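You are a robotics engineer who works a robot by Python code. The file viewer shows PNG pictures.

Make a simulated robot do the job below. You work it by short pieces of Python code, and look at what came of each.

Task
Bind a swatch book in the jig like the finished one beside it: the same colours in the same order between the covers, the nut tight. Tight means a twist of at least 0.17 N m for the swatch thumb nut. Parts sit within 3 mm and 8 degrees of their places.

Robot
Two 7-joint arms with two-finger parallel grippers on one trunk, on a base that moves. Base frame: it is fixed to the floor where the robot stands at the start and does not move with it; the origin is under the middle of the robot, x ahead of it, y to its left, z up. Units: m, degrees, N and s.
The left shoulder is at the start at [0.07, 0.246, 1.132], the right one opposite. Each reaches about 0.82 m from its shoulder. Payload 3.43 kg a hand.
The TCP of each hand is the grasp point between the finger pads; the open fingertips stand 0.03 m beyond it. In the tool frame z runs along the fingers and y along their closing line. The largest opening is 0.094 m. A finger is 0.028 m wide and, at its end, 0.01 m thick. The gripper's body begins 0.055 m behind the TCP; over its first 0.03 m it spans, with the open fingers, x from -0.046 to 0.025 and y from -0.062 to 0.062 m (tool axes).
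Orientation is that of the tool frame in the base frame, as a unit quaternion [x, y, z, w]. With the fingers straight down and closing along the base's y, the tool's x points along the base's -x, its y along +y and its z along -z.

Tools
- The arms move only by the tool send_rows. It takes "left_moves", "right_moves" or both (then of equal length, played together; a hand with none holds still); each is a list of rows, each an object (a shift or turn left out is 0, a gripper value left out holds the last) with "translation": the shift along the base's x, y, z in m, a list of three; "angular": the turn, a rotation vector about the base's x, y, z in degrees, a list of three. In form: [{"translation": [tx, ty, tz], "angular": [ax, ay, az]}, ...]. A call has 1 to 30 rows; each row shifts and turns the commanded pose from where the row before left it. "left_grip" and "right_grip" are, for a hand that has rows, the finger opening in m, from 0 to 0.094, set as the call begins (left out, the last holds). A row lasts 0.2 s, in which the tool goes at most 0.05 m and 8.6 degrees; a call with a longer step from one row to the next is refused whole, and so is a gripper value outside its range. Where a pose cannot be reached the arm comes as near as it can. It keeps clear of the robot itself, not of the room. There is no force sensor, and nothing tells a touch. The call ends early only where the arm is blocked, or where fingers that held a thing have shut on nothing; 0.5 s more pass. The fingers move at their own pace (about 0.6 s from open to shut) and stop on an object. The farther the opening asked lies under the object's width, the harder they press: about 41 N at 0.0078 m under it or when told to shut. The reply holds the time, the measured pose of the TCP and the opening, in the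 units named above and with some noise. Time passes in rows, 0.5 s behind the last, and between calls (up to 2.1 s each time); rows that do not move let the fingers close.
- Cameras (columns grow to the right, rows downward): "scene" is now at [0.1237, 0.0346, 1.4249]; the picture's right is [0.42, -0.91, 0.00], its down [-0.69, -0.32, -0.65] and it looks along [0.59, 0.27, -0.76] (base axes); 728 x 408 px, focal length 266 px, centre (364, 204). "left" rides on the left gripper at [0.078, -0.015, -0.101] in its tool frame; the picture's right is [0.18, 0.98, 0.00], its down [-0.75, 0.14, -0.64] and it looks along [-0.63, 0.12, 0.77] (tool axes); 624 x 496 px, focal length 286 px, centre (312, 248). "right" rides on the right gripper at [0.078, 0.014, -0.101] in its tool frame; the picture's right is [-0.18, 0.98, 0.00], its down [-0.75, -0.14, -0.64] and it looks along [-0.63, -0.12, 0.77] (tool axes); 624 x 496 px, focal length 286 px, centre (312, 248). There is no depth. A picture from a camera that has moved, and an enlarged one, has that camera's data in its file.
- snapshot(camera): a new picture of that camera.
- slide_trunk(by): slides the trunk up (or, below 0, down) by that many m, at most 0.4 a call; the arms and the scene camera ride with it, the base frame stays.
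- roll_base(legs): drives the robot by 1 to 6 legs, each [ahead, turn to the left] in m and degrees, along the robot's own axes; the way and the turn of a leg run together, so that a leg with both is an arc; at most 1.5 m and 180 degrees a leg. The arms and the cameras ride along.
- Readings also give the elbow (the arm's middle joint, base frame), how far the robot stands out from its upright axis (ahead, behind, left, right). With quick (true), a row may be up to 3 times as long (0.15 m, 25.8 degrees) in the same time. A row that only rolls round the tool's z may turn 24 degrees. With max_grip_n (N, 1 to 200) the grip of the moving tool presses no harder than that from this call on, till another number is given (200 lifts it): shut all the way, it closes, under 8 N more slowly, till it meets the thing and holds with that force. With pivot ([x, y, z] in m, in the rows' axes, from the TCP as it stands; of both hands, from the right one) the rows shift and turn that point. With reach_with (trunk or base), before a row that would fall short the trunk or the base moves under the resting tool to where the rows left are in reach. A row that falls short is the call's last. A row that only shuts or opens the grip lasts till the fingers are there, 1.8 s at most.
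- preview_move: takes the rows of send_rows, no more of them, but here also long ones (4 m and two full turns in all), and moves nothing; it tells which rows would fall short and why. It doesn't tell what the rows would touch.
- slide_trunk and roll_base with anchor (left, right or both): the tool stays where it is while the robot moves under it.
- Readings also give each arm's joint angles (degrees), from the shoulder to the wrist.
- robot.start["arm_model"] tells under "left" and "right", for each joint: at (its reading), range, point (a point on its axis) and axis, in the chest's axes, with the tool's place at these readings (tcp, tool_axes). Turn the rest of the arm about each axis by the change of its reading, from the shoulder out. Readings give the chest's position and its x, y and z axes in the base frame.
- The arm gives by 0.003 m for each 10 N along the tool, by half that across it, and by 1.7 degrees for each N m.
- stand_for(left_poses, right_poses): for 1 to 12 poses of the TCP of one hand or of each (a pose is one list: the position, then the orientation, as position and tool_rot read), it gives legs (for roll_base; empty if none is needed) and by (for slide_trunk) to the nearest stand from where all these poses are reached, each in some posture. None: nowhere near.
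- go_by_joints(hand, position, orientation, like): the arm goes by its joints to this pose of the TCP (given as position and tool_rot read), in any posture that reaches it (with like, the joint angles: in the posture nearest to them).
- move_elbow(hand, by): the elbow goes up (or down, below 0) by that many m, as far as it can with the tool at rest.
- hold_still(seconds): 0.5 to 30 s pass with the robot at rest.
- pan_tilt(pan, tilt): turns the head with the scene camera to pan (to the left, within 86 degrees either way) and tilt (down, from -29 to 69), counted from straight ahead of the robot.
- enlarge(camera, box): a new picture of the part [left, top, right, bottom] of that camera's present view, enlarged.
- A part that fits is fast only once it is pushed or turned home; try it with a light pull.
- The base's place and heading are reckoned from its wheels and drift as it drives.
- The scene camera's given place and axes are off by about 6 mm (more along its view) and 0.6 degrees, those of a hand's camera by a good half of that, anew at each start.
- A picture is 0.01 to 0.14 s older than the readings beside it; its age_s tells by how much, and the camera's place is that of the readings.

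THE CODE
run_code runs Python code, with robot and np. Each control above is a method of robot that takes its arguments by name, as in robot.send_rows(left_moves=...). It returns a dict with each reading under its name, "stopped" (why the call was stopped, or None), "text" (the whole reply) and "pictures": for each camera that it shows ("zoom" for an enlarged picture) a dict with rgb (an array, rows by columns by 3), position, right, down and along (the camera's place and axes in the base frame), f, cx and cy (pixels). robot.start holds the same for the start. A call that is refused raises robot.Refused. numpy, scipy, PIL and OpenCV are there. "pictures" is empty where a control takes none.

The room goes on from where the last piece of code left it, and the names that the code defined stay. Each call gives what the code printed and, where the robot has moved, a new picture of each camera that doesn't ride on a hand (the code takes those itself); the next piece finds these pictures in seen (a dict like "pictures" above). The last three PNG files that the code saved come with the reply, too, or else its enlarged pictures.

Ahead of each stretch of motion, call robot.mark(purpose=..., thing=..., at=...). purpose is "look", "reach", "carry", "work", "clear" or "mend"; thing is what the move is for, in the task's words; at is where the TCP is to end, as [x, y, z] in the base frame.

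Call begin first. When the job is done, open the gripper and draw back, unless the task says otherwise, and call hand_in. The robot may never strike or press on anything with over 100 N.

Request:
begin()

```text
The code runs in /workdir/runs/start0.
time_s: 0.0
left_position: [0.3701, 0.4157, 1.075]
left_tool_rot: [0.0, 1.0, -0.001, -0.001]
left_gripper_width: 0.0939
left_joint angles: [169.6, -9.8, -36.2, 119.0, 35.6, -69.7, -24.3]
left_elbow: [0.1455, 0.2166, 1.4102]
right_position: [0.5858, -0.023, 1.1652]
right_tool_rot: [0.0, 1.0, 0.0, 0.0]
right_gripper_width: 0.0938
right_joint angles: [133.9, -11.4, 30.1, 41.3, 23.5, -113.9, 65.8]
right_elbow: [0.2899, -0.1755, 1.3083]
trunk travel left (down, up): [-0.712, 0.128]
robot x, y, heading: [-0.0002, 0.0006, -0.0]
stands out: [0.644, 0.272, 0.478, 0.31]
chest position: [0.0012, -0.0004, 1.1321]
chest axes: [[1.0, 0.0, -0.0001], [0.0, 1.0, -0.0001], [0.0001, 0.0001, 1.0]]
head pan, tilt: [25.1, 49.6]
at 0 s; pictures: scene
```

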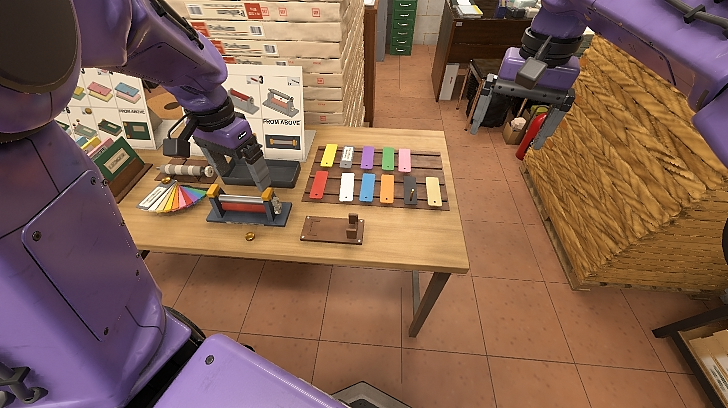

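```python
from PIL import Image
import json
print(robot.start.keys())
print({k:v for k,v in robot.start.items() if k not in('pictures',)})
def save(p,name):
    Image.fromarray(p['rgb']).save(name)
r=robot.enlarge(camera='scene',box=[120,130,320,260]); save(r['pictures']['zoom'],'a.png'); print({k:v for k,v in r['pictures']['zoom'].items() if k!='rgb'}, r['pictures']['zoom']['rgb'].shape)
r=robot.enlarge(camera='scene',box=[290,130,470,260]); save(r['pictures']['zoom'],'b.png')
r=robot.enlarge(camera='scene',box=[50,60,320,200]); save(r['pictures']['zoom'],'c.png')
```

```text
dict_keys(['stopped', 'text', 'time_s', 'left_position', 'left_tool_rot', 'left_gripper_width', 'left_joint angles', 'left_elbow', 'right_position', 'right_tool_rot', 'right_gripper_width', 'right_joint angles', 'right_elbow', 'trunk travel left (down, up)', 'robot x, y, heading', 'stands out', 'chest position', 'chest axes', 'head pan, tilt', 'pictures', 'arm_model'])
{'stopped': None, 'text': 'time_s: 0.0\nleft_position: [0.3701, 0.4157, 1.075]\nleft_tool_rot: [0.0, 1.0, -0.001, -0.001]\nleft_gripper_width: 0.0939\nleft_joint angles: [169.6, -9.8, -36.2, 119.0, 35.6, -69.7, -24.3]\nleft_elbow: [0.1455, 0.2166, 1.4102]\nright_position: [0.5858, -0.023, 1.1652]\nright_tool_rot: [0.0, 1.0, 0.0, 0.0]\nright_gripper_width: 0.0938\nright_joint angles: [133.9, -11.4, 30.1, 41.3, 23.5, -113.9, 65.8]\nright_elbow: [0.2899, -0.1755, 1.3083]\ntrunk travel left (down, up): [-0.712, 0.128]\nrobot x, y, heading: [-0.0002, 0.0006, -0.0]\nstands out: [0.644, 0.272, 0.478, 0.31]\nchest position: [0.0012, -0.0004, 1.1321]\nchest axes: [[1.0, 0.0, -0.0001], [0.0, 1.0, -0.0001], [0.0001, 0.0001, 1.0]]\nhead pan, tilt: [25.1, 49.6]', 'time_s': 0.0, 'left_position': [0.3701, 0.4157, 1.075], 'left_tool_rot': [0.0, 1.0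, -0.001, -0.001], 'left_gripper_width': 0.0939, 'left_joint angles': [169.6, -9.8, -36.2, 119.0, 35.6, -69.7, -24.3], 'left_elbow': [0.1455, 0.2166, 1.4102], 'right_position': [0.5858, -0.023, 1.1652], 'right_tool_rot': [0.0, 1.0, 0.0, 0.0], 'right_gripper_width': 0.0938, 'right_joint angles': [133.9, -11.4, 30.1, 41.3, 23.5, -113.9, 65.8], 'right_elbow': [0.2899, -0.1755, 1.3083], 'trunk travel left (down, up)': [-0.712, 0.128], 'robot x, y, heading': [-0.0002, 0.0006, -0.0], 'stands out': [0.644, 0.272, 0.478, 0.31], 'chest position': [0.0012, -0.0004, 1.1321], 'chest axes': [[1.0, 0.0, -0.0001], [0.0, 1.0, -0.0001], [0.0001, 0.0001, 1.0]], 'head pan, tilt': [25.1, 49.6], 'arm_model': {'left': {'at': [169.6, -9.82, -36.22, 118.98, 35.56, -69.66, -24.35], 'range': [[-66.0, 170.0], [-23.0, 147.0], [-147.0, 147.0], [2.0, 144.0], [-164.0, 164.0], [-164.0, 164.0], [-172.0, 172.0]], 'point': [[0.0698, 0.1769, 0.0001], [0.0698, 0.2462, 0.0001], [0.0853, 0.2313, 0.0843], [0.1454, 0.214, 0.2793], [0.2284, 0.2813, 0.2492], [0.3703, 0.416, 0.1332], [0.3704, 0.416, 0.0782]], 'axis': [[0.0, -1.0, -0.0001], [-0.9836, 0.0, 0.1804], [-0.1778, 0.1707, -0.9692], [-0.5564, 0.7949, 0.2421], [-0.6239, -0.5921, 0.5101], [0.3562, -0.7892, 0.5002], [-0.0009, -0.0003, 1.0]], 'slides': [False, False, False, False, False, False, False], 'tcp': [0.3705, 0.416, -0.0568], 'tool_axes': [[-1.0, 0.0004, -0.0009], [0.0004, 1.0, 0.0003], [0.0009, 0.0003, -1.0]]}, 'right': {'at': [133.95, -11.38, 30.07, 41.32, 23.51, -113.92, 65.81], 'range': [[-66.0, 170.0], [-23.0, 147.0], [-147.0, 147.0], [2.0, 144.0], [-164.0, 164.0], [-164.0, 164.0], [-172.0, 172.0]], 'point': [[0.0698, -0.1772, 0.0001], [0.0698, -0.2464, 0.0001], [0.1311, -0.2293, 0.0592], [0.2899, -0.1747, 0.1766], [0.386, -0.1312, 0.2111], [0.5861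, -0.0237, 0.2235], [0.5861, -0.0237, 0.1685]], 'axis': [[0.0, -1.0, -0.0001], [0.6941, 0.0001, -0.7199], [0.7057, 0.1973, 0.6805], [-0.4708, 0.8483, 0.2423], [0.8796, 0.4726, 0.0544], [0.7902, -0.3548, -0.4997], [0.0006, 0.0001, -1.0]], 'slides': [False, False, False, False, False, False, False], 'tcp': [0.5862, -0.0237, 0.0335], 'tool_axes': [[-1.0, 0.0, -0.0006], [0.0, 1.0, 0.0001], [0.0006, 0.0001, -1.0]]}}}
{'position': array([0.1237, 0.0346, 1.4249]), 'right': array([ 0.4242, -0.9056,  0.    ]), 'down': array([-0.6899, -0.3232, -0.6478]), 'along': array([ 0.5866,  0.2748, -0.7618]), 'f': 834.3, 'cx': 815.9, 'cy': 232.2, 'age_s': 0.053} (408, 728, 3)
at 0 s; pictures: a.png, b.png, c.png
```

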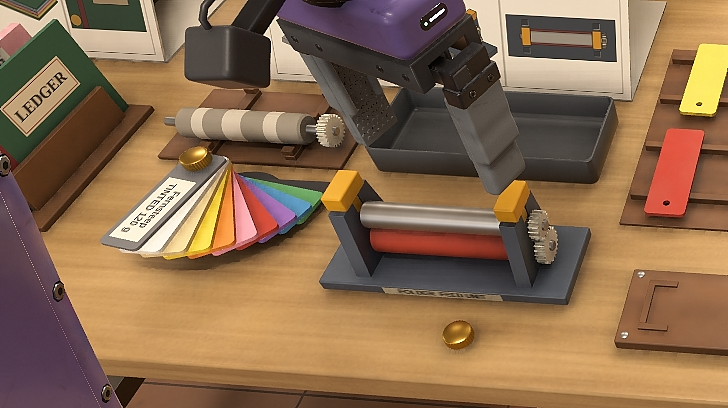

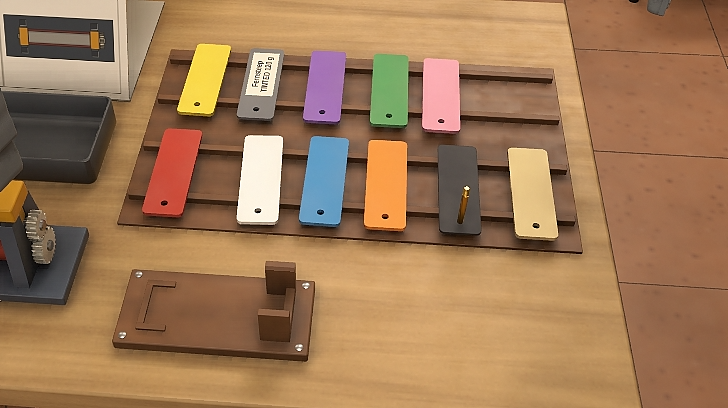

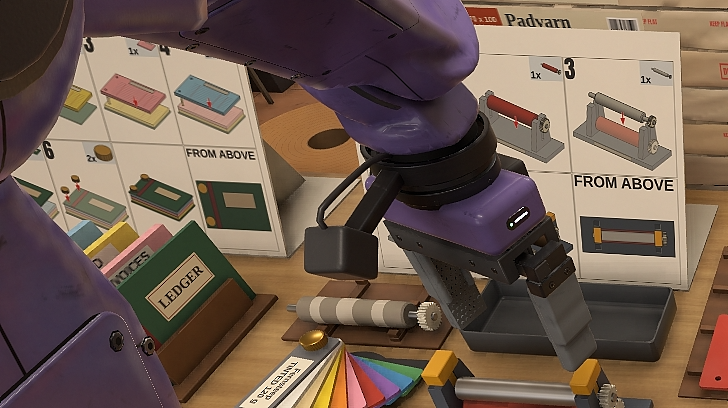

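```python
Z={}
def zoom(name,box,cam='scene'):
    r=robot.enlarge(camera=cam,box=box); p=r['pictures']['zoom']; Z[name]=p; save(p,name+'.png'); return p
zoom('fan',[130,170,220,220]); zoom('jig',[290,200,380,250]); zoom('post',[370,165,460,215])
```

```text
at 0 s; pictures: fan.png, jig.png, post.png
```

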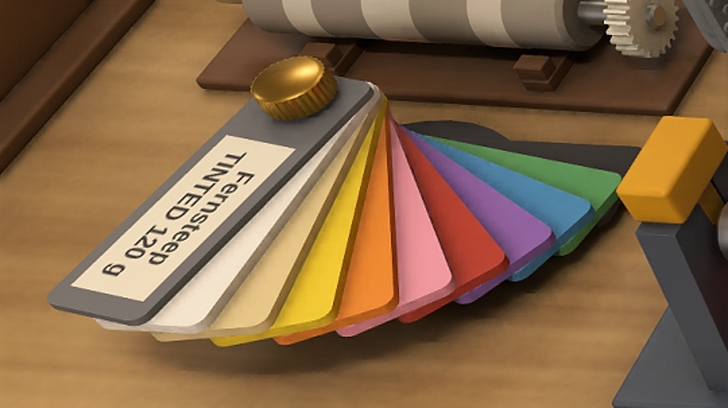

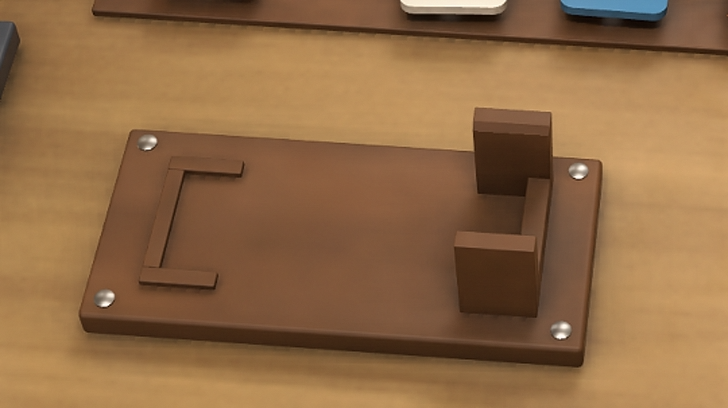

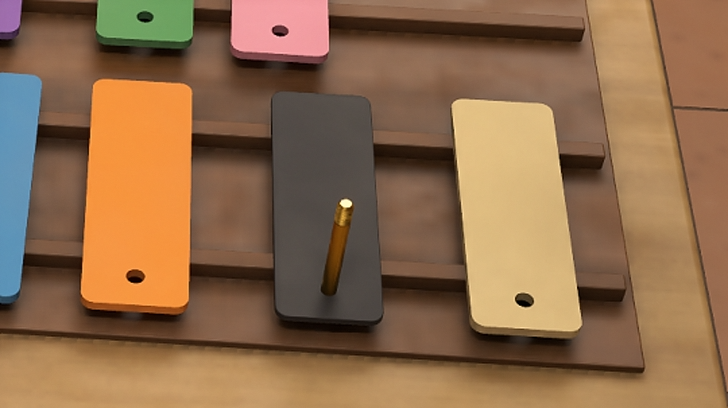

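```python
def snap(cam,name):
    r=robot.snapshot(camera=cam); p=r['pictures'][cam]; Z[name]=p; save(p,name+'.png'); return p
for c in ['left','right']:
    p=snap(c,c+'0'); print({k:v for k,v in p.items() if k!='rgb'})
p=snap('scene','scene0')
```

```text
{'position': array([0.2936, 0.3997, 1.1761]), 'right': array([-1.831e-01,  9.831e-01,  5.000e-04]), 'down': array([0.753 , 0.14  , 0.6431]), 'along': array([ 0.6322,  0.1181, -0.7658]), 'f': 285.7, 'cx': 312.0, 'cy': 248.0, 'age_s': 0.027}
{'position': array([ 0.5086, -0.0095,  1.2656]), 'right': array([0.1843, 0.9829, 0.0029]), 'down': array([ 0.7521, -0.143 ,  0.6433]), 'along': array([ 0.6327, -0.1164, -0.7656]), 'f': 285.7, 'cx': 312.0, 'cy': 248.0, 'age_s': 0.027}
at 0 s; pictures: left0.png, right0.png, scene0.png
```

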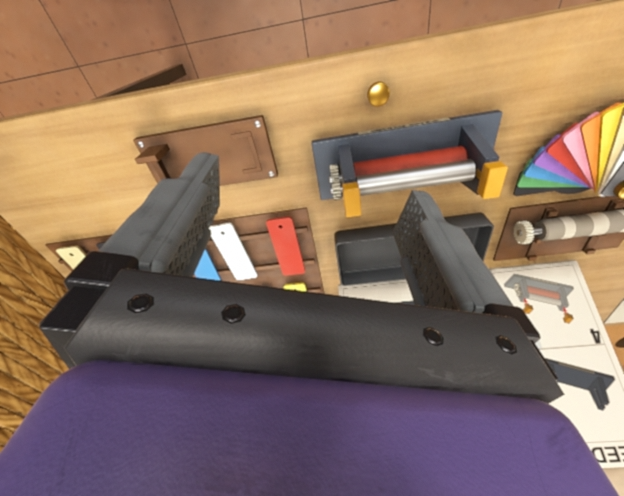

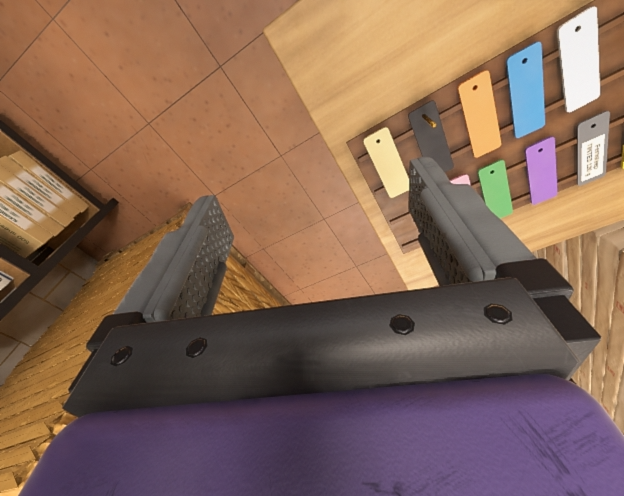

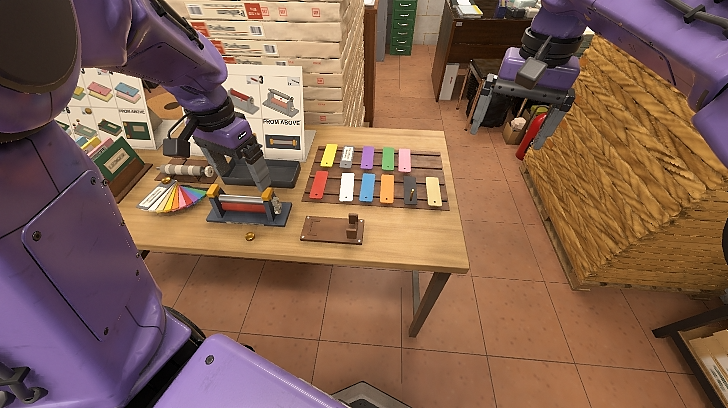

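```python
zoom('L_jig',[125,100,290,200],'left'); zoom('L_fan',[504,90,624,210],'left'); zoom('R_rack',[350,0,624,230],'right')
```

```text
at 0 s; pictures: L_jig.png, L_fan.png, R_rack.png
```

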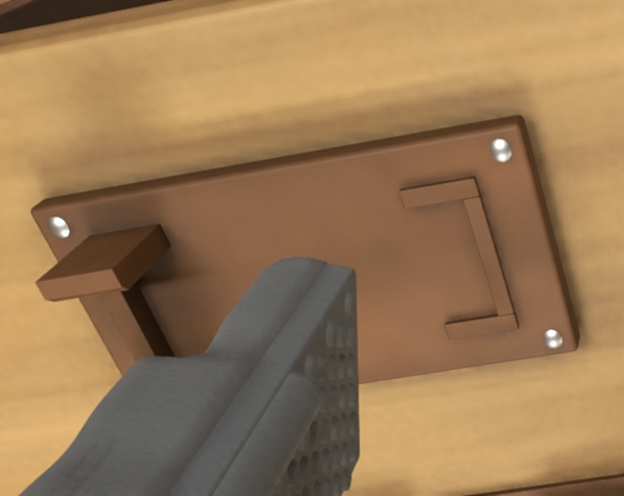

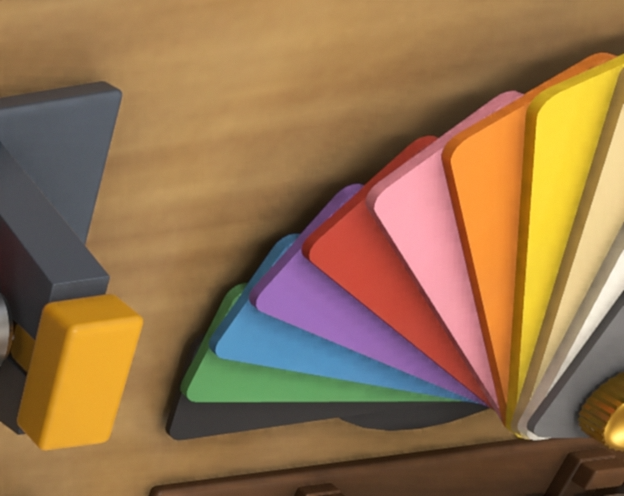

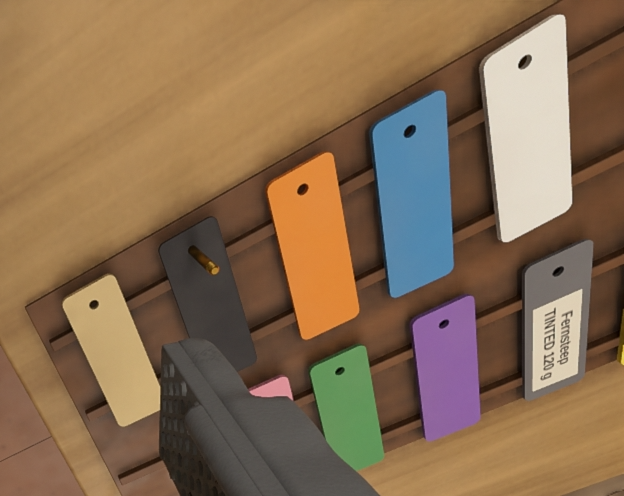

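```python
import cv2
from scipy.spatial.transform import Rotation as Rot
np.set_printoptions(precision=4,suppress=True,linewidth=160)
def ray(p,u,v):
    d=np.array(p['along'])+np.array(p['right'])*(u-p['cx'])/p['f']+np.array(p['down'])*(v-p['cy'])/p['f']
    return np.array(p['position']),d/np.linalg.norm(d)
def onz(p,u,v,z):
    o,d=ray(p,u,v); return o+d*(z-o[2])/d[2]
def proj(p,X):
    d=np.array(X)-np.array(p['position']); zc=d@np.array(p['along'])
    return np.stack([p['cx']+p['f']*(d@np.array(p['right']))/zc,p['cy']+p['f']*(d@np.array(p['down']))/zc],-1)
def tri(obs):
    A=np.zeros((3,3));b=np.zeros(3);rs=[]
    for p,u,v in obs:
        o,d=ray(p,u,v);M=np.eye(3)-np.outer(d,d);A+=M;b+=M@o;rs.append((o,M))
    X=np.linalg.solve(A,b); return X,[round(float(np.linalg.norm(M@(X-o))),4) for o,M in rs]
pb=zoom('S_rack',[290,130,470,260])
R=Z['R_rack']
for n,s,r in [('tan',(536,225.5),(93.5,304.5)),('orange',(385,216),(302.5,189)),('blue',(320.5,212.5),(409.5,131)),('white',(258,211),(524.5,62)),('green',(388.5,115.5),(340,371)),('purple',(322,112.5),(443.5,324)),('grey',(256,110),(559,271.5)),('posttop',(466.5,188),(215,270.5))]:
    print(n,tri([(pb,*s),(R,*r)]))
J=Z['jig'];L=Z['L_jig']
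for n,s,l in [('scr_nl',(104,298),(501,150)),('scr_fl',(147,142.5),(553,339)),('scr_nr',(561,330),(59,227)),('lowU nl corner',(140,267),(476,177))]:
    print(n,tri([(J,*s),(L,*l)]))
print('nut',tri([(Z['scene0'],250.5,236.5),(Z['left0'],378,93.5)]))
```

```text
tan (array([0.6807, 0.0627, 0.8269]), [0.0006, 0.0006])
orange (array([0.6327, 0.1969, 0.8247]), [0.0009, 0.0009])
blue (array([0.6123, 0.256 , 0.8227]), [0.0006, 0.0006])
white (array([0.5891, 0.3119, 0.8218]), [0.0007, 0.0007])
green (array([0.7689, 0.2478, 0.8234]), [0.0009, 0.0009])
purple (array([0.7451, 0.3156, 0.8215]), [0.0008, 0.0008])
grey (array([0.7205, 0.3835, 0.82  ]), [0.0002, 0.0002])
posttop (array([0.6563, 0.1298, 0.8715]), [0.0008, 0.0008])
scr_nl (array([0.4127, 0.3545, 0.8182]), [0.0024, 0.0024])
scr_fl (array([0.4742, 0.3769, 0.8182]), [0.0025, 0.0025])
scr_nr (array([0.4661, 0.2105, 0.8165]), [0.0033, 0.0033])
lowU nl corner (array([0.4229, 0.3473, 0.8242]), [0.0047, 0.0047])
nut (array([0.3547, 0.4863, 0.8151]), [0.002, 0.002])
at 0 s; pictures: S_rack.png
```

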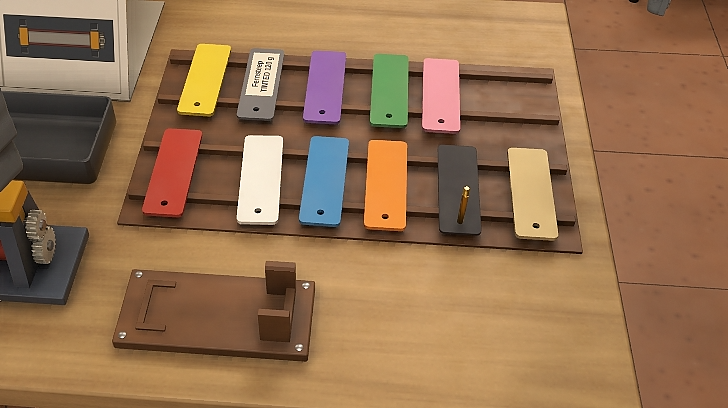

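```python
S0=Z['scene0']
th=np.radians(20.3); U=np.array([np.cos(th),np.sin(th),0]); V=np.array([-np.sin(th),np.cos(th),0])
def uv(X): X=np.array(X); return np.array([X@U,X@V,X[2]])
for n,px,z in [('edge1',(150,246),0.805),('edge2',(468,266),0.805),('far',(444,131),0.805),('leg',(412,336),0),('base',(362,381),0.2),('base',(362,381),0.3),('strawfloor',(575,289),0),('strawfloor2',(520,170),0)]:
    X=onz(S0,*px,z); print(n,X,uv(X))
P=Z['post']
for n,px in [('or_nl',(80,306)),('or_nr',(189,311)),('or_fl',(94,78)),('or_fr',(193,83)),('hole',(135,276)),('holeL',(125.5,276)),('holeR',(145,276)),('postbase',(329,291))]:
    print(n,uv(onz(P,*px,0.823)))
for n,px,z in [('lowU out nl',(140,267),.821),('lowU out fl',(171,156),.821),('lowU in nl',(160,267),.821),('lowU in fl',(184,170),.821),('n end',(217,271),.821),('f end in',(241,173),.821),('tall near base l',(459,312),.817),('tall near base r',(537,317),.817),('tall far base l',(478,193),.817),('plate nl',(80,314),.817),('plate nr',(585,348),.817),('plate fl',(131,129),.817),('plate fr',(603,160),.817)]:
    print(n,uv(onz(J,*px,z)))
zoom('nut',[230,225,272,249]); zoom('post2',[392,180,434,210]); zoom('jig2',[330,208,375,244])
```

```text
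edge1 [0.2213 0.7181 0.805 ] [0.4567 0.5967 0.805 ]
edge2 [ 0.5255 -0.0706  0.805 ] [ 0.4683 -0.2485  0.805 ]
far [1.0832 0.1312 0.805 ] [ 1.0614 -0.2527  0.805 ]
leg [ 0.5453 -0.0302  0.    ] [ 0.501  -0.2175  0.    ]
base [0.251  0.1028 0.2   ] [0.2711 0.0093 0.2   ]
base [0.2406 0.0972 0.3   ] [0.2594 0.0077 0.3   ]
strawfloor [ 1.1571 -0.7704  0.    ] [ 0.8179 -1.124   0.    ]
strawfloor2 [ 2.0625 -0.4174  0.    ] [ 1.7896 -1.107   0.    ]
or_nl [ 0.6474 -0.0144  0.823 ]
or_nr [ 0.6483 -0.0546  0.823 ]
or_fl [ 0.7699 -0.0146  0.823 ]
or_fr [ 0.7703 -0.0547  0.823 ]
hole [ 0.6639 -0.0342  0.823 ]
holeL [ 0.6636 -0.0307  0.823 ]
holeR [ 0.6642 -0.038   0.823 ]
postbase [ 0.6625 -0.1062  0.823 ]
lowU out nl [0.5239 0.1782 0.821 ]
lowU out fl [0.5711 0.1777 0.821 ]
lowU in nl [0.5245 0.1714 0.821 ]
lowU in fl [0.5654 0.1718 0.821 ]
n end [0.5245 0.1519 0.821 ]
f end in [0.5658 0.1517 0.821 ]
tall near base l [0.5177 0.0691 0.817 ]
tall near base r [0.5179 0.0429 0.817 ]
tall far base l [0.567  0.0687 0.817 ]
plate nl [0.5063 0.1952 0.817 ]
plate nr [0.5072 0.0259 0.817 ]
plate fl [0.5847 0.1957 0.817 ]
plate fr [0.585  0.0264 0.817 ]
at 0 s; pictures: nut.png, post2.png, jig2.png
```

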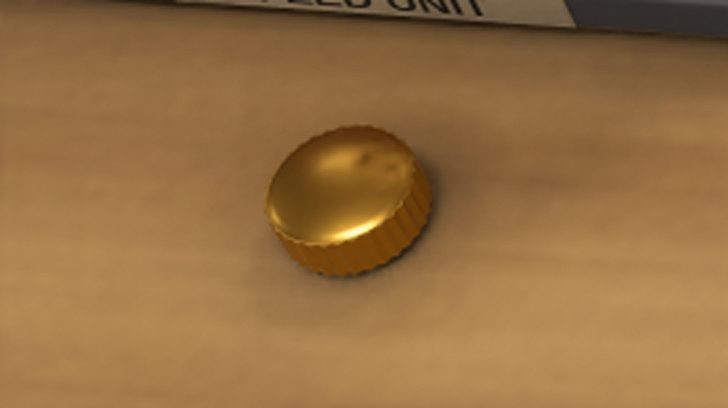

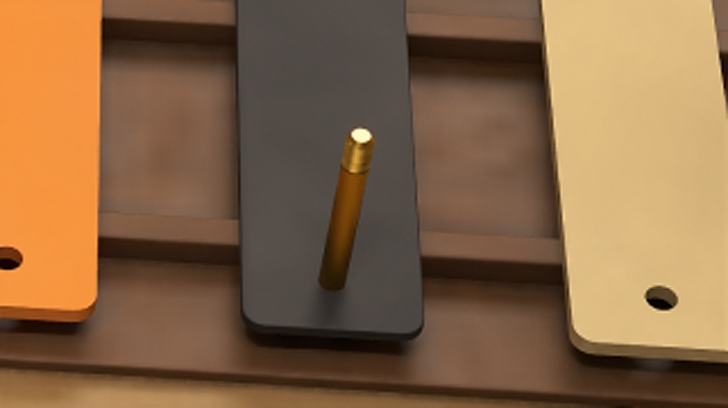

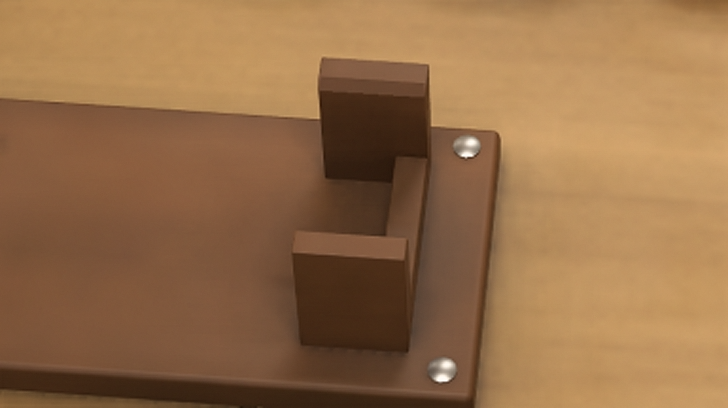

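```python
holes_px={'yellow':(197,104.5),'grey':(256,110),'purple':(322,112.5),'green':(388.5,115.5),'pink':(441,121),'red':(164.5,203),'white':(258,211),'blue':(320.5,212.5),'orange':(385,216),'black':(460,222),'tan':(536,225.5)}
C0={k:onz(pb,*v,0.823)+0.045*U for k,v in holes_px.items()}
for k,v in C0.items(): print(k,v,uv(v))
R0=Rot.from_quat([0,1,0,0])
def Ryaw(a): return Rot.from_euler('z',a,degrees=True)*R0
def pose(X,a): return [float(x) for x in X]+[float(x) for x in Ryaw(a).as_quat()]
jigc=0.545*U+0.1105*V+[0,0,0.82]; nut=np.array([0.3547,0.4863,0.815]); print(jigc)
dz=np.array([0,0,1.])
poses=[pose(C0[k]+0.025*dz,20) for k in ['yellow','pink','green','tan','red']]+[pose(C0['pink']+0.09*dz,20),pose(jigc+0.03*dz,-70),pose(jigc+0.12*dz,-70),pose(nut+0.025*dz,20),pose(nut+0.1*dz,20)]
r=robot.stand_for(left_poses=poses); print(r['text'])
AM=robot.start['arm_model']
def fk(q,hand='left'):
    m=AM[hand]; Rm=np.eye(3); t=np.zeros(3); pts=[]
    for i in range(7):
        a=np.array(m['axis'][i]); p=np.array(m['point'][i]); pts.append(Rm@p+t)
        Ri=Rot.from_rotvec(a/np.linalg.norm(a)*np.radians(q[i]-m['at'][i])).as_matrix()
        t=t+Rm@(p-Ri@p); Rm=Rm@Ri
    return Rm@np.array(m['tcp'])+t, Rm@np.array(m['tool_axes']).T, np.array(pts)
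m=AM['left']; pt=np.array(m['point']); print(np.linalg.norm(pt[3]-pt[1]),np.linalg.norm(pt[5]-pt[3]))
```

```text
yellow [0.7407 0.4599 0.823 ] [0.8543 0.1744 0.823 ]
grey [0.76   0.3976 0.823 ] [0.8507 0.1092 0.823 ]
purple [0.7866 0.3312 0.823 ] [0.8527 0.0377 0.823 ]
green [0.8125 0.2645 0.823 ] [ 0.8538 -0.0339  0.823 ]
pink [0.8282 0.2104 0.823 ] [ 0.8498 -0.09    0.823 ]
red [0.6014 0.4152 0.823 ] [0.7081 0.1807 0.823 ]
white [0.6309 0.3277 0.823 ] [0.7054 0.0885 0.823 ]
blue [0.6548 0.2721 0.823 ] [0.7085 0.028  0.823 ]
orange [0.677  0.2139 0.823 ] [ 0.7092 -0.0342  0.823 ]
black [0.7003 0.1461 0.823 ] [ 0.7075 -0.106   0.823 ]
tan [0.7269 0.079  0.823 ] [ 0.7091 -0.1781  0.823 ]
[0.4728 0.2927 0.82  ]
legs: [[0.0, -33.7], [0.2704, 0.0], [0.0, 3.7]]
by: 0.0
0.29104095931672574 0.33575172374836737
at 0 s; pictures: scene
```

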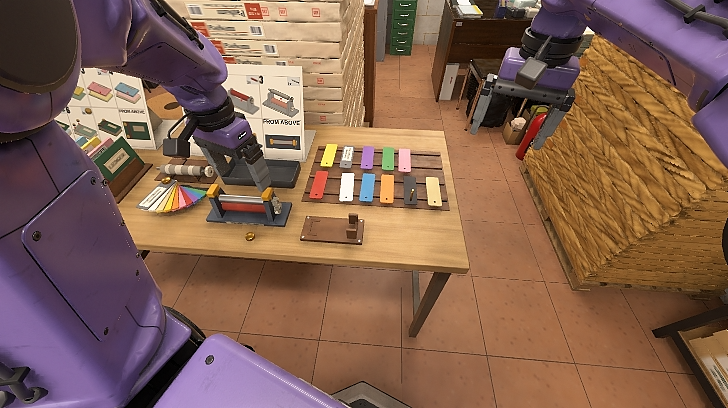

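```python
from scipy.optimize import least_squares
m=AM['left']; lo=np.array(m['range'])[:,0]; hi=np.array(m['range'])[:,1]
AX=np.array(m['axis']);AX/=np.linalg.norm(AX,axis=1)[:,None];PT=np.array(m['point']);AT=np.array(m['at']);TC=np.array(m['tcp']);TA=np.array(m['tool_axes']).T
KK=[np.array([[0,-a[2],a[1]],[a[2],0,-a[0]],[-a[1],a[0],0]]) for a in AX];K2=[k@k for k in KK]
def fkj(q):
    Rm=np.eye(3);t=np.zeros(3);ps=[];as_=[]
    for i in range(7):
        ps.append(Rm@PT[i]+t);as_.append(Rm@AX[i]);a=np.radians(q[i]-AT[i])
        Ri=np.eye(3)+np.sin(a)*KK[i]+(1-np.cos(a))*K2[i]
        t=t+Rm@(PT[i]-Ri@PT[i]);Rm=Rm@Ri
    p=Rm@TC+t;ps=np.array(ps);as_=np.array(as_)
    Jm=np.vstack([np.cross(as_,p-ps).T,as_.T*0.3])
    return p,Rm@TA,Jm,ps
def ik(p,Rm,q0,it=80):
    q=np.array(q0,float)
    for k in range(it):
        pp,RR,Jm,ps=fkj(q); E=Rm@RR.T
        w=cv2.Rodrigues(E)[0].ravel()
        e=np.r_[p-pp,w*0.3]
        Jp=Jm.T@np.linalg.inv(Jm@Jm.T+1e-4*np.eye(6))
        g=(np.exp(-(q-lo)/15)-np.exp(-(hi-q)/15))*0.25*(k<it-8)
        dq=Jp@e+(np.eye(7)-Jp@Jm)@g
        s=np.abs(dq).max()
        if s>0.25:dq*=0.25/s
        q=np.clip(q+np.degrees(dq),lo,hi)
    return q,np.linalg.norm(e),ps
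def evalstand(x,y,h,tz,verbose=False):
    Rb=Rot.from_euler('z',h,degrees=True).as_matrix(); c=np.array([x,y,1.132+tz]); out=[];q=AT.copy()
    for ps_ in poses:
        p=Rb.T@(np.array(ps_[:3])-c);Rm=Rb.T@Rot.from_quat(ps_[3:]).as_matrix()
        q,e,pp=ik(p,Rm,q,40); mg=np.minimum(q-lo,hi-q).min(); out.append(mg if e<2e-3 else -e*1000)
        if verbose: print(np.array(ps_[:3]),q.round(0),round(e,4),round(mg),(Rb@pp[3]+c))
    return min(out)
def arc(s,a):
    a_=np.radians(a); 
    return (s,0,0) if abs(a)<1e-6 else (s*np.sin(a_)/a_,s*(1-np.cos(a_))/a_,a)
for tz in [-0.05,0,0.1]:
  for a in [0,-15,-30,-45]:
    print(tz,a,[round(evalstand(*arc(s,a),tz)) for s in [0.05,0.1,0.15,0.2,0.25]])
print(evalstand(0.225,-0.15,-30,0,True))
```

```text
-0.05 0 [-87, -35, 2, -77, -146]
-0.05 -15 [-904, 2, -76, -149, -222]
-0.05 -30 [5, -21, -83, -129, -153]
-0.05 -45 [6, 2, 0, 1, 3]
0 0 [-84, -1018, 1, -54, -173]
0 -15 [-665, 1, -83, -172, -213]
0 -30 [4, -28, -88, -133, -168]
0 -45 [5, 1, -2, 0, 2]
0.1 0 [-463, -1398, -1373, -45, -157]
0.1 -15 [-930, 3, -94, -119, -208]
0.1 -30 [-2, 1, -41, -75, -87]
0.1 -45 [-51, -137, -203, 3, -6]
[0.7407 0.4599 0.848 ] [131.  56. -69.  67.  56. -64. -34.] 0.0 39 [0.6329 0.1948 1.2136]
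[0.8282 0.2104 0.848 ] [125.  22. -50.  95.  59. -50. -20.] 0.0 45 [0.6662 0.0265 1.2674]
[0.8125 0.2645 0.848 ] [124.  27. -55.  92.  62. -53. -27.] 0.0 46 [0.6697 0.0547 1.2578]
[0.7269 0.079  0.848 ] [139.   5. -38. 127.  61. -30. -26.] 0.0 17 [ 0.6108 -0.0363  1.3312]
[0.6014 0.4152 0.848 ] [132.  46. -82. 101.  78. -57. -70.] 0.0 38 [0.6423 0.1568 1.2485]
[0.8282 0.2104 0.913 ] [125.  12. -60.  97.  70. -64. -20.] 0.0 35 [ 0.6552 -0.0164  1.28  ]
[0.4728 0.2927 0.85  ] [ 170.   32. -106.  137.   41.  -16. -172.] 0.0732 0 [0.5253 0.1663 1.3602]
[0.4728 0.2927 0.94  ] [ 166.   16. -106.  140.   44.  -39. -166.] 0.0 4 [0.5122 0.0922 1.3964]
[0.3547 0.4863 0.84  ] [122.  78. -99.  93. 107. -80. -98.] 0.0 48 [0.5755 0.2657 1.1539]
[0.3547 0.4863 0.915 ] [ 108.   74. -100.   96.  116.  -98.  -91.] 0.0 47 [0.5918 0.2534 1.1526]
-73.21734632944438
at 0 s; pictures: none, as the robot has not moved
```

```python
def best_ik(p,Rm,q0):
    def res(q):
        pp,RR,_,_=fkj(q); w=cv2.Rodrigues(Rm@RR.T)[0].ravel()
        return np.r_[(p-pp)*1000,w*300,np.exp(-(q-lo)/12)*2,np.exp(-(hi-q)/12)*2]
    s=least_squares(res,np.clip(q0,lo+1,hi-1),bounds=(lo,hi),max_nfev=40)
    return s.x,np.linalg.norm(s.fun[:6])/1000
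def evalstand(x,y,h,tz,verbose=False):
    Rb=Rot.from_euler('z',h,degrees=True).as_matrix(); c=np.array([x,y,1.132+tz]); out=[]
    for ps_ in poses:
        p=Rb.T@(np.array(ps_[:3])-c);Rm=Rb.T@Rot.from_quat(ps_[3:]).as_matrix()
        q,e=best_ik(p,Rm,np.array([110,30,-75,100,85,-80,-60.])); mg=np.minimum(q-lo,hi-q).min(); out.append(mg if e<1e-3 else -e*1000)
        if verbose: print(np.array(ps_[:3]),q.round(0),round(e,4),round(mg),(Rb@fkj(q)[3][3]+c))
    return min(out)
poses=[pose(C0[k]+0.025*dz,20) for k in ['yellow','pink','tan']]+[pose(jigc+0.03*dz,-70),pose(jigc+0.10*dz,-70),pose(nut+0.025*dz,20)]
import time;t0=time.time()
for tz in [-0.05,0,0.06]:
  for a in [-15,-25,-35,-45]:
    print(tz,a,[round(evalstand(*arc(s,a),tz)) for s in [0.05,0.1,0.15,0.2]],time.time()-t0)
print(evalstand(0.225,-0.15,-30,0,True))
```

```text
-0.05 -15 [-19, 1, -31, -65] 1.3160247802734375
-0.05 -25 [6, -9, -37, -59] 2.5773208141326904
-0.05 -35 [4, -8, -26, -36] 3.7008554935455322
-0.05 -45 [5, 2, 0, -9] 4.736211538314819
0 -15 [-23, 1, -32, -65] 6.119619131088257
0 -25 [6, -9, -38, -60] 7.279901027679443
0 -35 [4, -9, -26, -36] 8.291625261306763
0 -45 [5, 2, -13, -33] 9.163362503051758
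0.06 -15 [-33, 4, -20, -52] 10.519865036010742
0.06 -25 [-5, 0, -26, -47] 11.748323917388916
0.06 -35 [6, 1, -22, -42] 12.705451011657715
0.06 -45 [0, -16, -35, -54] 13.584846019744873
[0.7407 0.4599 0.848 ] [109.  51. -70.  67.  84. -75. -39.] 0.0 61 [0.6632 0.1628 1.1739]
[0.8282 0.2104 0.848 ] [114.  13. -58.  95.  82. -62. -26.] 0.0 36 [ 0.6785 -0.0221  1.2284]
[0.7269 0.079  0.848 ] [134.  -0. -40. 127.  73. -37. -31.] 0.0 17 [ 0.6116 -0.0691  1.3164]
[0.4728 0.2927 0.85  ] [ 170.   34. -100.  135.   47.  -23. -172.] 0.0199 0 [0.5304 0.1708 1.3547]
[0.4728 0.2927 0.92  ] [ 168.   20. -105.  140.   44.  -34. -169.] 0.0002 2 [0.5107 0.113  1.3911]
[0.3547 0.4863 0.84  ] [110.  78. -89.  93. 111. -83. -97.] 0.0 51 [0.5794 0.2637 1.1425]
-19.947089677525863
at 0 s; pictures: none, as the robot has not moved
```

```python
t0=time.time()
for h in [20,0,-20,-40]:
  print('heading',h)
  for sy in [0.2,0.15,0.1,0.05,0.0]:
    row=[]
    for sx in [0.22,0.26,0.3,0.34,0.38]:
        b=np.array([sx,sy])-Rot.from_euler('z',h,degrees=True).apply([0.07,0.246,0])[:2]
        row.append(round(evalstand(b[0],b[1],h,0)))
    print(sy,row,round(time.time()-t0))
```

```text
heading 20
0.2 [4, -17, -47, -76, -101] 2
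0.15 [8, 1, -23, -48, -69] 5
0.1 [-11, 7, 1, -15, -32] 6
0.05 [-36, -10, 9, 5, 2] 8
0.0 [-63, -38, -15, 14, 11] 10
heading 0
0.2 [4, -17, -47, -76, -101] 12
0.15 [8, 1, -23, -48, -69] 14
0.1 [-11, 7, 1, -15, -32] 16
0.05 [-36, -10, 9, 5, 2] 18
0.0 [-63, -38, -15, 14, 9] 20
heading -20
0.2 [4, -17, -47, -76, -101] 22
0.15 [8, 1, -23, -48, -69] 23
0.1 [-11, 7, 1, -15, -32] 25
0.05 [-36, -10, 9, 5, 0] 27
0.0 [-63, -38, -14, 8, 1] 28
heading -40
0.2 [4, -17, -47, -76, -101] 30
0.15 [8, 1, -23, -48, -69] 32
0.1 [-11, 7, 1, -15, -32] 33
0.05 [-36, -10, 8, 0, -18] 35
0.0 [-63, -38, -14, 1, -14] 36
at 0 s; pictures: none, as the robot has not moved
```

```python
def Rtool(a,lean=0): # lean>0: wrist leans toward tool +x (camera side)
    return Ryaw(a)*Rot.from_euler('y',-lean,degrees=True)
print(Rtool(0,15).apply([0,0,1]))
def mkposes(lean,ga=20):
    def ps(X,a,l=lean): 
        R_=Rtool(a,l); return list(np.array(X)-R_.apply([0,0,0.026]))+list(R_.as_quat())
    return [ps(C0[k],ga) for k in ['yellow','pink','tan']]+[ps(jigc,ga-90),ps(jigc+0.07*dz,ga-90),ps(nut,60,0)]
def evalsh(sx,sy,h,tz,poses,seed,verbose=False):
    b=np.array([sx,sy])-Rot.from_euler('z',h,degrees=True).apply([0.07,0.246,0])[:2]
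    Rb=Rot.from_euler('z',h,degrees=True).as_matrix(); c=np.array([b[0],b[1],1.132+tz]); out=[]
    for ps_ in poses:
        p=Rb.T@(np.array(ps_[:3])-c);Rm=Rb.T@Rot.from_quat(ps_[3:]).as_matrix()
        q,e=best_ik(p,Rm,np.array(seed,float)); mg=np.minimum(q-lo,hi-q).min(); out.append(mg if e<1e-3 else -e*1000)
        if verbose: print(np.array(ps_[:3]),q.round(0),round(e,4),round(mg),(Rb@fkj(q)[3][3]+c))
    return min(out)
sA=[110,30,-75,100,85,-80,-60.]; sB=[110,30,-75,100,-60,80,60]
for name,ps_,seed in [('branchB',mkposes(0),sB),('lean15',mkposes(15),sA),('optB',mkposes(0,200),[110,30,-75,100,85,-80,80.])]:
  print(name)
  for sy in [0.25,0.2,0.15,0.1,0.05]:
    print(sy,[round(evalsh(sx,sy,0,0,ps_,seed)) for sx in [0.18,0.22,0.26,0.3,0.34]])
  evalsh(0.26,0.15,0,0,ps_,seed,True)
```

```text
[ 0.2588  0.     -0.9659]
branchB
0.25 [-25, 1, -29, -62, -94]
0.2 [-24, 4, -16, -46, -75]
0.15 [-26, 8, 1, -23, -47]
0.1 [-39, -11, 7, 2, -15]
0.05 [-63, -36, -10, 7, 5]
[0.7407 0.4599 0.849 ] [  95.    6.  -63.   56. -134.   84.  119.] 0.0 29 [0.5451 0.207  1.1412]
[0.8282 0.2104 0.849 ] [106.  23.  31.  56. -22. -71.  51.] 0.0 46 [0.5282 0.2498 1.1846]
[0.7269 0.079  0.849 ] [124.  11.  22.  91. -24. -50.  66.] 0.0 34 [0.5123 0.1959 1.2694]
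[0.4728 0.2927 0.846 ] [ 144.    3.  -31.  140. -121.   20.   14.] 0.0 4 [0.4484 0.181  1.3516]
[0.4728 0.2927 0.916 ] [ 155.  -10.  -37.  143. -142.   35.   27.] 0.0001 1 [0.4016 0.1192 1.3844]
[0.3547 0.4863 0.841 ] [ 101.   13.  -69.  120. -109.   76.   87.] 0.0 24 [0.5325 0.2416 1.1766]
lean15
0.25 [8, 0, -29, -58, -85]
0.2 [12, 5, -7, -33, -55]
0.15 [18, 11, 5, -2, -21]
0.1 [22, 18, 13, 8, 4]
0.05 [-19, 17, 22, 17, 12]
[0.7344 0.4576 0.8481] [112.   7. -44.  77.  77. -50. -38.] 0.0 30 [0.5321 0.2082 1.2168]
[0.8219 0.2081 0.8481] [120.   4.  -2.  77.  -1. -34.  32.] 0.0 27 [0.5236 0.1733 1.2528]
[0.7205 0.0767 0.8481] [ 129.    9.   21.  103.  105.   36. -106.] 0.0 32 [0.5014 0.1854 1.2906]
[0.4705 0.299  0.8451] [ 153.   23.  -40.  136.   49.  -25. -150.] 0.0 8 [0.3968 0.2807 1.3532]
[0.4705 0.299  0.9151] [ 151.   -2.  -47.  139.   70.  -52. -149.] 0.0 5 [0.4179 0.1599 1.3763]
[0.3547 0.4863 0.841 ] [120.  20. -66. 120.  94. -56. -55.] 0.0 24 [0.4943 0.2748 1.2512]
optB
0.25 [-113, -100, -88, -77, -94]
0.2 [-102, -82, -70, -59, -75]
0.15 [-94, -72, -52, -40, -48]
0.1 [-89, -65, -42, -21, -15]
0.05 [-86, -61, -37, -14, 3]
[0.7407 0.4599 0.849 ] [ 96.   7. -60.  56.  90. -81. 167.] 0.0001 5 [0.544  0.2107 1.1485]
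[0.8282 0.2104 0.849 ] [104. -23. -49.  74.  89. -68. 172.] 0.05 0 [0.5312 0.0575 1.1816]
[0.7269 0.079  0.849 ] [130. -23. -11. 100.  65. -40. 172.] 0.0519 0 [0.4854 0.0424 1.2811]
[0.4728 0.2927 0.846 ] [145.   4. -31. 140.  68. -19.  25.] 0.0 4 [0.4469 0.1836 1.3525]
[0.4728 0.2927 0.916 ] [157.  -8. -36. 143.  52. -34.  47.] 0.0001 1 [0.3962 0.1278 1.3882]
[0.3547 0.4863 0.841 ] [131.  25. -65. 120.  80. -44. -54.] 0.0 24 [0.4578 0.2961 1.2877]
at 0 s; pictures: none, as the robot has not moved
```

```python
def setarm(h):
    global m,lo,hi,AX,PT,AT,TC,TA,KK,K2,SH
    m=AM[h]; lo=np.array(m['range'])[:,0]; hi=np.array(m['range'])[:,1]
    AX=np.array(m['axis']);AX/=np.linalg.norm(AX,axis=1)[:,None];PT=np.array(m['point']);AT=np.array(m['at']);TC=np.array(m['tcp']);TA=np.array(m['tool_axes']).T
    KK=[np.array([[0,-a[2],a[1]],[a[2],0,-a[0]],[-a[1],a[0],0]]) for a in AX];K2=[k@k for k in KK]; SH=PT[1]
def evalsh(sx,sy,h,tz,poses,seed,verbose=False):
    b=np.array([sx,sy])-Rot.from_euler('z',h,degrees=True).apply(SH)[:2]
    Rb=Rot.from_euler('z',h,degrees=True).as_matrix(); c=np.array([b[0],b[1],1.132+tz]); out=[]
    if verbose: print('base',b,uv([*b,0]))
    for ps_ in poses:
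        p=Rb.T@(np.array(ps_[:3])-c);Rm=Rb.T@Rot.from_quat(ps_[3:]).as_matrix()
        q,e=best_ik(p,Rm,np.array(seed,float)); mg=np.minimum(q-lo,hi-q).min(); out.append(mg if e<1e-3 else -e*1000)
        if verbose: print(np.array(ps_[:3]),q.round(0),round(e,4),round(mg),(Rb@fkj(q)[3][3]+c))
    return min(out)
setarm('right')
for name,ps_,seed in [('A',mkposes(0),[125,0,30,90,0,-60,100]),('lean15',mkposes(15),[125,0,30,90,0,-60,100])]:
  print(name)
  for sy in [0.25,0.2,0.15,0.1,0.05,0]:
    print(sy,[round(evalsh(sx,sy,50,0,ps_,seed)) for sx in [0.18,0.22,0.26,0.3,0.34]])
  evalsh(0.24,0.14,50,0,ps_,seed,True)
```

```text
A
0.25 [-25, 1, -29, -62, -94]
0.2 [-24, 4, -16, -47, -75]
0.15 [-26, 8, 1, -23, -47]
0.1 [-39, -11, 7, 2, -15]
0.05 [-63, -36, -10, 10, 5]
0 [-89, -63, -38, -14, 13]
base [0.0064 0.2449] [0.091  0.2275 0.    ]
[0.7407 0.4599 0.849 ] [104.  26.  17.  44.  -5. -74.  42.] 0.0 42 [0.5002 0.2651 1.1692]
[0.8282 0.2104 0.849 ] [111.  49.   4.  45.  -2. -73.  15.] 0.0 43 [0.5281 0.1433 1.1738]
[0.7269 0.079  0.849 ] [146.  46. -41.  86.   5. -47. -10.] 0.0 24 [0.4889 0.0931 1.2755]
[0.4728 0.2927 0.846 ] [148.  11. -14. 135.  -5. -13. 114.] 0.0 9 [0.3981 0.2335 1.3579]
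[0.4728 0.2927 0.916 ] [160.  -6. -19. 139.  35. -31.  87.] 0.0 5 [0.3045 0.2509 1.3934]
[0.3547 0.4863 0.841 ] [134.   5.  26. 117. -40. -34.  58.] 0.0 27 [0.3951 0.3078 1.3125]
lean15
0.25 [8, 0, -29, -58, -85]
0.2 [12, 5, -7, -33, -55]
0.15 [16, 11, 5, -2, -21]
0.1 [20, 16, 13, 8, 4]
0.05 [-19, 16, 16, 12, 8]
0 [-46, -21, 14, 10, 6]
base [0.0064 0.2449] [0.091  0.2275 0.    ]
[0.7344 0.4576 0.8481] [117.  29.  12.  69. -31. -45.  50.] 0.0 52 [0.4979 0.2404 1.2223]
[0.8219 0.2081 0.8481] [132.  55.  -6.  69. -27. -43.  16.] 0.0 38 [0.5142 0.0939 1.2184]
[0.7205 0.0767 0.8481] [143.  36. -50.  99.  50. -28. -58.] 0.0 27 [0.4804 0.1323 1.296 ]
[0.4705 0.299  0.8451] [143.  -2.  -7. 131. -17. -24. 144.] 0.0 13 [0.3607 0.2946 1.3472]
[0.4705 0.299  0.9151] [159.  -1.  -7. 135. -10. -37. 141.] 0.0 9 [0.3238 0.2435 1.391 ]
[0.3547 0.4863 0.841 ] [134.   5.  26. 117. -40. -34.  58.] 0.0 27 [0.3951 0.3078 1.3125]
at 0 s; pictures: none, as the robot has not moved
```

```python
ps_=mkposes(0); seed=[125,0,30,90,0,-60,100]
def evalarc(s,a,tz=0,verbose=False,seed=seed):
    x,y,h=arc(s,a); sh=np.array([x,y])+Rot.from_euler('z',h,degrees=True).apply(SH)[:2]
    if verbose: print('shoulder',sh)
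    return evalsh(sh[0],sh[1],h,tz,ps_,seed,verbose)
for a in [35,40,45,50,55,60]:
    print(a,[round(evalarc(s,a)) for s in [0.12,0.15,0.18,0.21,0.24]])
evalarc(0.19,48,0,True)
evalarc(0.19,48,0,True,[125,30,-50,90,-120,60,-60])
evalarc(0.19,48,0,True,[125,30,-50,90,80,-60,0])
print(robot.stand_for(right_poses=[[float(x) for x in p] for p in ps_])['text'])
```

```text
35 [-90, -70, -51, -31, -32]
40 [-69, -48, -28, -9, 0]
45 [-48, -27, -7, 4, 2]
50 [-28, -7, 9, 7, 4]
55 [-9, 13, 10, 7, 4]
60 [13, 10, 6, 2, -8]
shoulder [ 0.3984 -0.038 ]
base [0.1685 0.075 ] [0.1841 0.0119 0.    ]
[0.7407 0.4599 0.849 ] [ 99.  -0.  22.  37.  -2. -77.  64.] 0.0 23 [0.5835 0.1857 1.1523]
[0.8282 0.2104 0.849 ] [127.  33.   7.  84. -22. -54.  46.] 0.0 43 [0.6562 0.019  1.2546]
[0.7269 0.079  0.849 ] [147.  22. -22. 121.  -8. -25.  18.] 0.0 23 [0.597  0.007  1.3401]
[0.4728 0.2927 0.846 ] [145. -16.  24. 123.  -1. -22. 158.] 0.0 7 [0.4521 0.1563 1.3421]
[0.4728 0.2927 0.916 ] [158. -11.  27. 126.   6. -34. 158.] 0.0 12 [0.4362 0.1057 1.3824]
[0.3547 0.4863 0.841 ] [ 86.  -7.  77.  74. -63. -92.  97.] 0.0 16 [0.5386 0.2159 1.1072]
shoulder [ 0.3984 -0.038 ]
base [0.1685 0.075 ] [0.1841 0.0119 0.    ]
[0.7407 0.4599 0.849 ] [ 97.   5.  37.  37. -18. -81.  70.] 0.0 28 [0.5965 0.175  1.1427]
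[0.8282 0.2104 0.849 ] [126.  36.  11.  84. -27. -56.  50.] 0.0 44 [0.6618 0.0066 1.2476]
[0.7269 0.079  0.849 ] [ 136.   -2.  -31.  121. -138.   34.  131.] 0.0 21 [0.5512 0.1211 1.3221]
[0.4728 0.2927 0.846 ] [ 149.  -23.   22.  123. -164.   23.  -58.] 0.0039 0 [0.4141 0.1637 1.3414]
[0.4728 0.2927 0.916 ] [ 164.  -23.   24.  126. -164.   37.  -63.] 0.0002 0 [0.3729 0.1194 1.3757]
[0.3547 0.4863 0.841 ] [ 95. -10.  67.  74. -54. -81.  92.] 0.0 13 [0.5277 0.2225 1.1458]
shoulder [ 0.3984 -0.038 ]
base [0.1685 0.075 ] [0.1841 0.0119 0.    ]
[0.7407 0.4599 0.849 ] [100.  -3.  13.  37.   8. -76.  61.] 0.0 20 [0.575  0.1922 1.1556]
[0.8282 0.2104 0.849 ] [125.  12. -13.  84.  19. -48.  18.] 0.0 35 [0.6123 0.1014 1.2719]
[0.7269 0.079  0.849 ] [140.   7. -27. 121.  38. -27. -19.] 0.0 23 [0.5697 0.0801 1.3357]
[0.4728 0.2927 0.846 ] [145. -16.  24. 123.  -1. -22. 158.] 0.0 7 [0.4522 0.1563 1.3421]
[0.4728 0.2927 0.916 ] [158. -11.  27. 126.   6. -34. 158.] 0.0 12 [0.4362 0.1057 1.3824]
[0.3547 0.4863 0.841 ] [ 97. -11.  65.  74. -52. -79.  90.] 0.0001 12 [0.5232 0.224  1.1556]
legs: [[0.0, 45.0], [0.3182, 0.0], [0.0, -15.0]]
by: 0.0
at 0 s; pictures: scene
```

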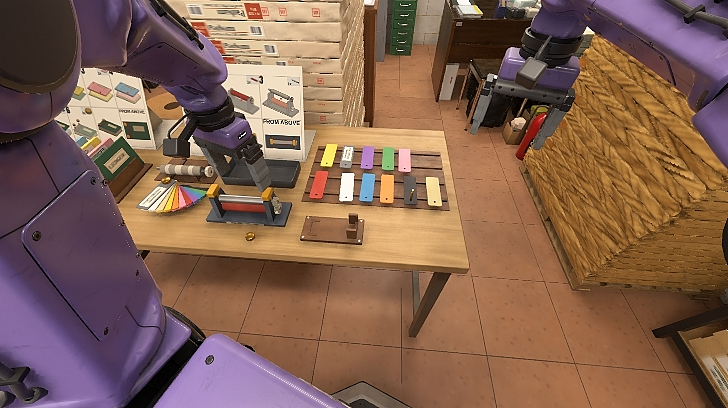

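```python
evalarc(0.15,55,0,True)
robot.mark(purpose='reach',thing='swatch book parts and jig',at=[0.483,0.534,1.165])
r=robot.roll_base(legs=[[0.15,55]]); print(r['text'])
r=robot.pan_tilt(pan=-27,tilt=56); print(r['text'])
p=snap('right','r1'); p=snap('scene','s1')
```

```text
shoulder [ 0.3699 -0.0175]
base [0.128  0.0666] [0.1432 0.0181 0.    ]
[0.7407 0.4599 0.849 ] [100.   9.  18.  36.   1. -77.  60.] 0.0 32 [0.5655 0.1971 1.1527]
[0.8282 0.2104 0.849 ] [128.  41.   2.  79. -21. -56.  42.] 0.0 42 [0.6345 0.0285 1.2443]
[0.7269 0.079  0.849 ] [149.  27. -32. 116.  -0. -27.   8.] 0.0 21 [0.5755 0.0247 1.3338]
[0.4728 0.2927 0.846 ] [144.  -8.  14. 126.   0. -20. 151.] 0.0 15 [0.439  0.1677 1.3458]
[0.4728 0.2927 0.916 ] [157.  -5.  16. 128.   5. -33. 153.] 0.0 13 [0.422  0.1148 1.3861]
[0.3547 0.4863 0.841 ] [103.  -0.  57.  81. -49. -72.  87.] 0.0 23 [0.5111 0.2317 1.184 ]
time_s: 3.5
left_position: [-0.0051, 0.6074, 1.0756]
left_tool_rot: [-0.465, 0.885, -0.001, 0.0]
left_gripper_width: 0.0939
left_joint angles: [169.6, -9.8, -36.2, 118.9, 35.6, -69.7, -24.2]
left_elbow: [0.0337, 0.3075, 1.4132]
right_position: [0.4788, 0.5353, 1.1652]
right_tool_rot: [-0.465, 0.885, 0.001, 0.0]
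right_gripper_width: 0.0938
right_joint angles: [133.9, -11.4, 30.0, 41.2, 23.5, -114.0, 65.8]
right_elbow: [0.4356, 0.2056, 1.3081]
trunk travel left (down, up): [-0.712, 0.128]
robot x, y, heading: [0.1301, 0.0686, 55.6]
stands out: [0.644, 0.272, 0.478, 0.31]
chest position: [0.1273, 0.0658, 1.1325]
chest axes: [[0.5662, 0.8243, 0.0], [-0.8243, 0.5662, 0.0], [0.0, 0.0, 1.0]]
head pan, tilt: [25.1, 49.6]
time_s: 5.1
left_position: [-0.0051, 0.6076, 1.0754]
left_tool_rot: [-0.465, 0.885, -0.001, 0.0]
left_gripper_width: 0.0939
left_joint angles: [169.6, -9.8, -36.2, 118.9, 35.6, -69.7, -24.2]
left_elbow: [0.0337, 0.3075, 1.4132]
right_position: [0.4787, 0.5356, 1.165]
right_tool_rot: [-0.465, 0.885, 0.001, 0.0]
right_gripper_width: 0.0938
right_joint angles: [133.9, -11.4, 30.0, 41.2, 23.5, -114.0, 65.8]
right_elbow: [0.4356, 0.2056, 1.3081]
trunk travel left (down, up): [-0.712, 0.128]
robot x, y, heading: [0.1301, 0.0686, 55.6]
stands out: [0.644, 0.272, 0.478, 0.31]
chest position: [0.1273, 0.066, 1.1325]
chest axes: [[0.5662, 0.8243, -0.0001], [-0.8243, 0.5662, -0.0001], [0.0, 0.0002, 1.0]]
head pan, tilt: [-27.0, 56.1]
at 5 s; pictures: scene, r1.png, s1.png
```

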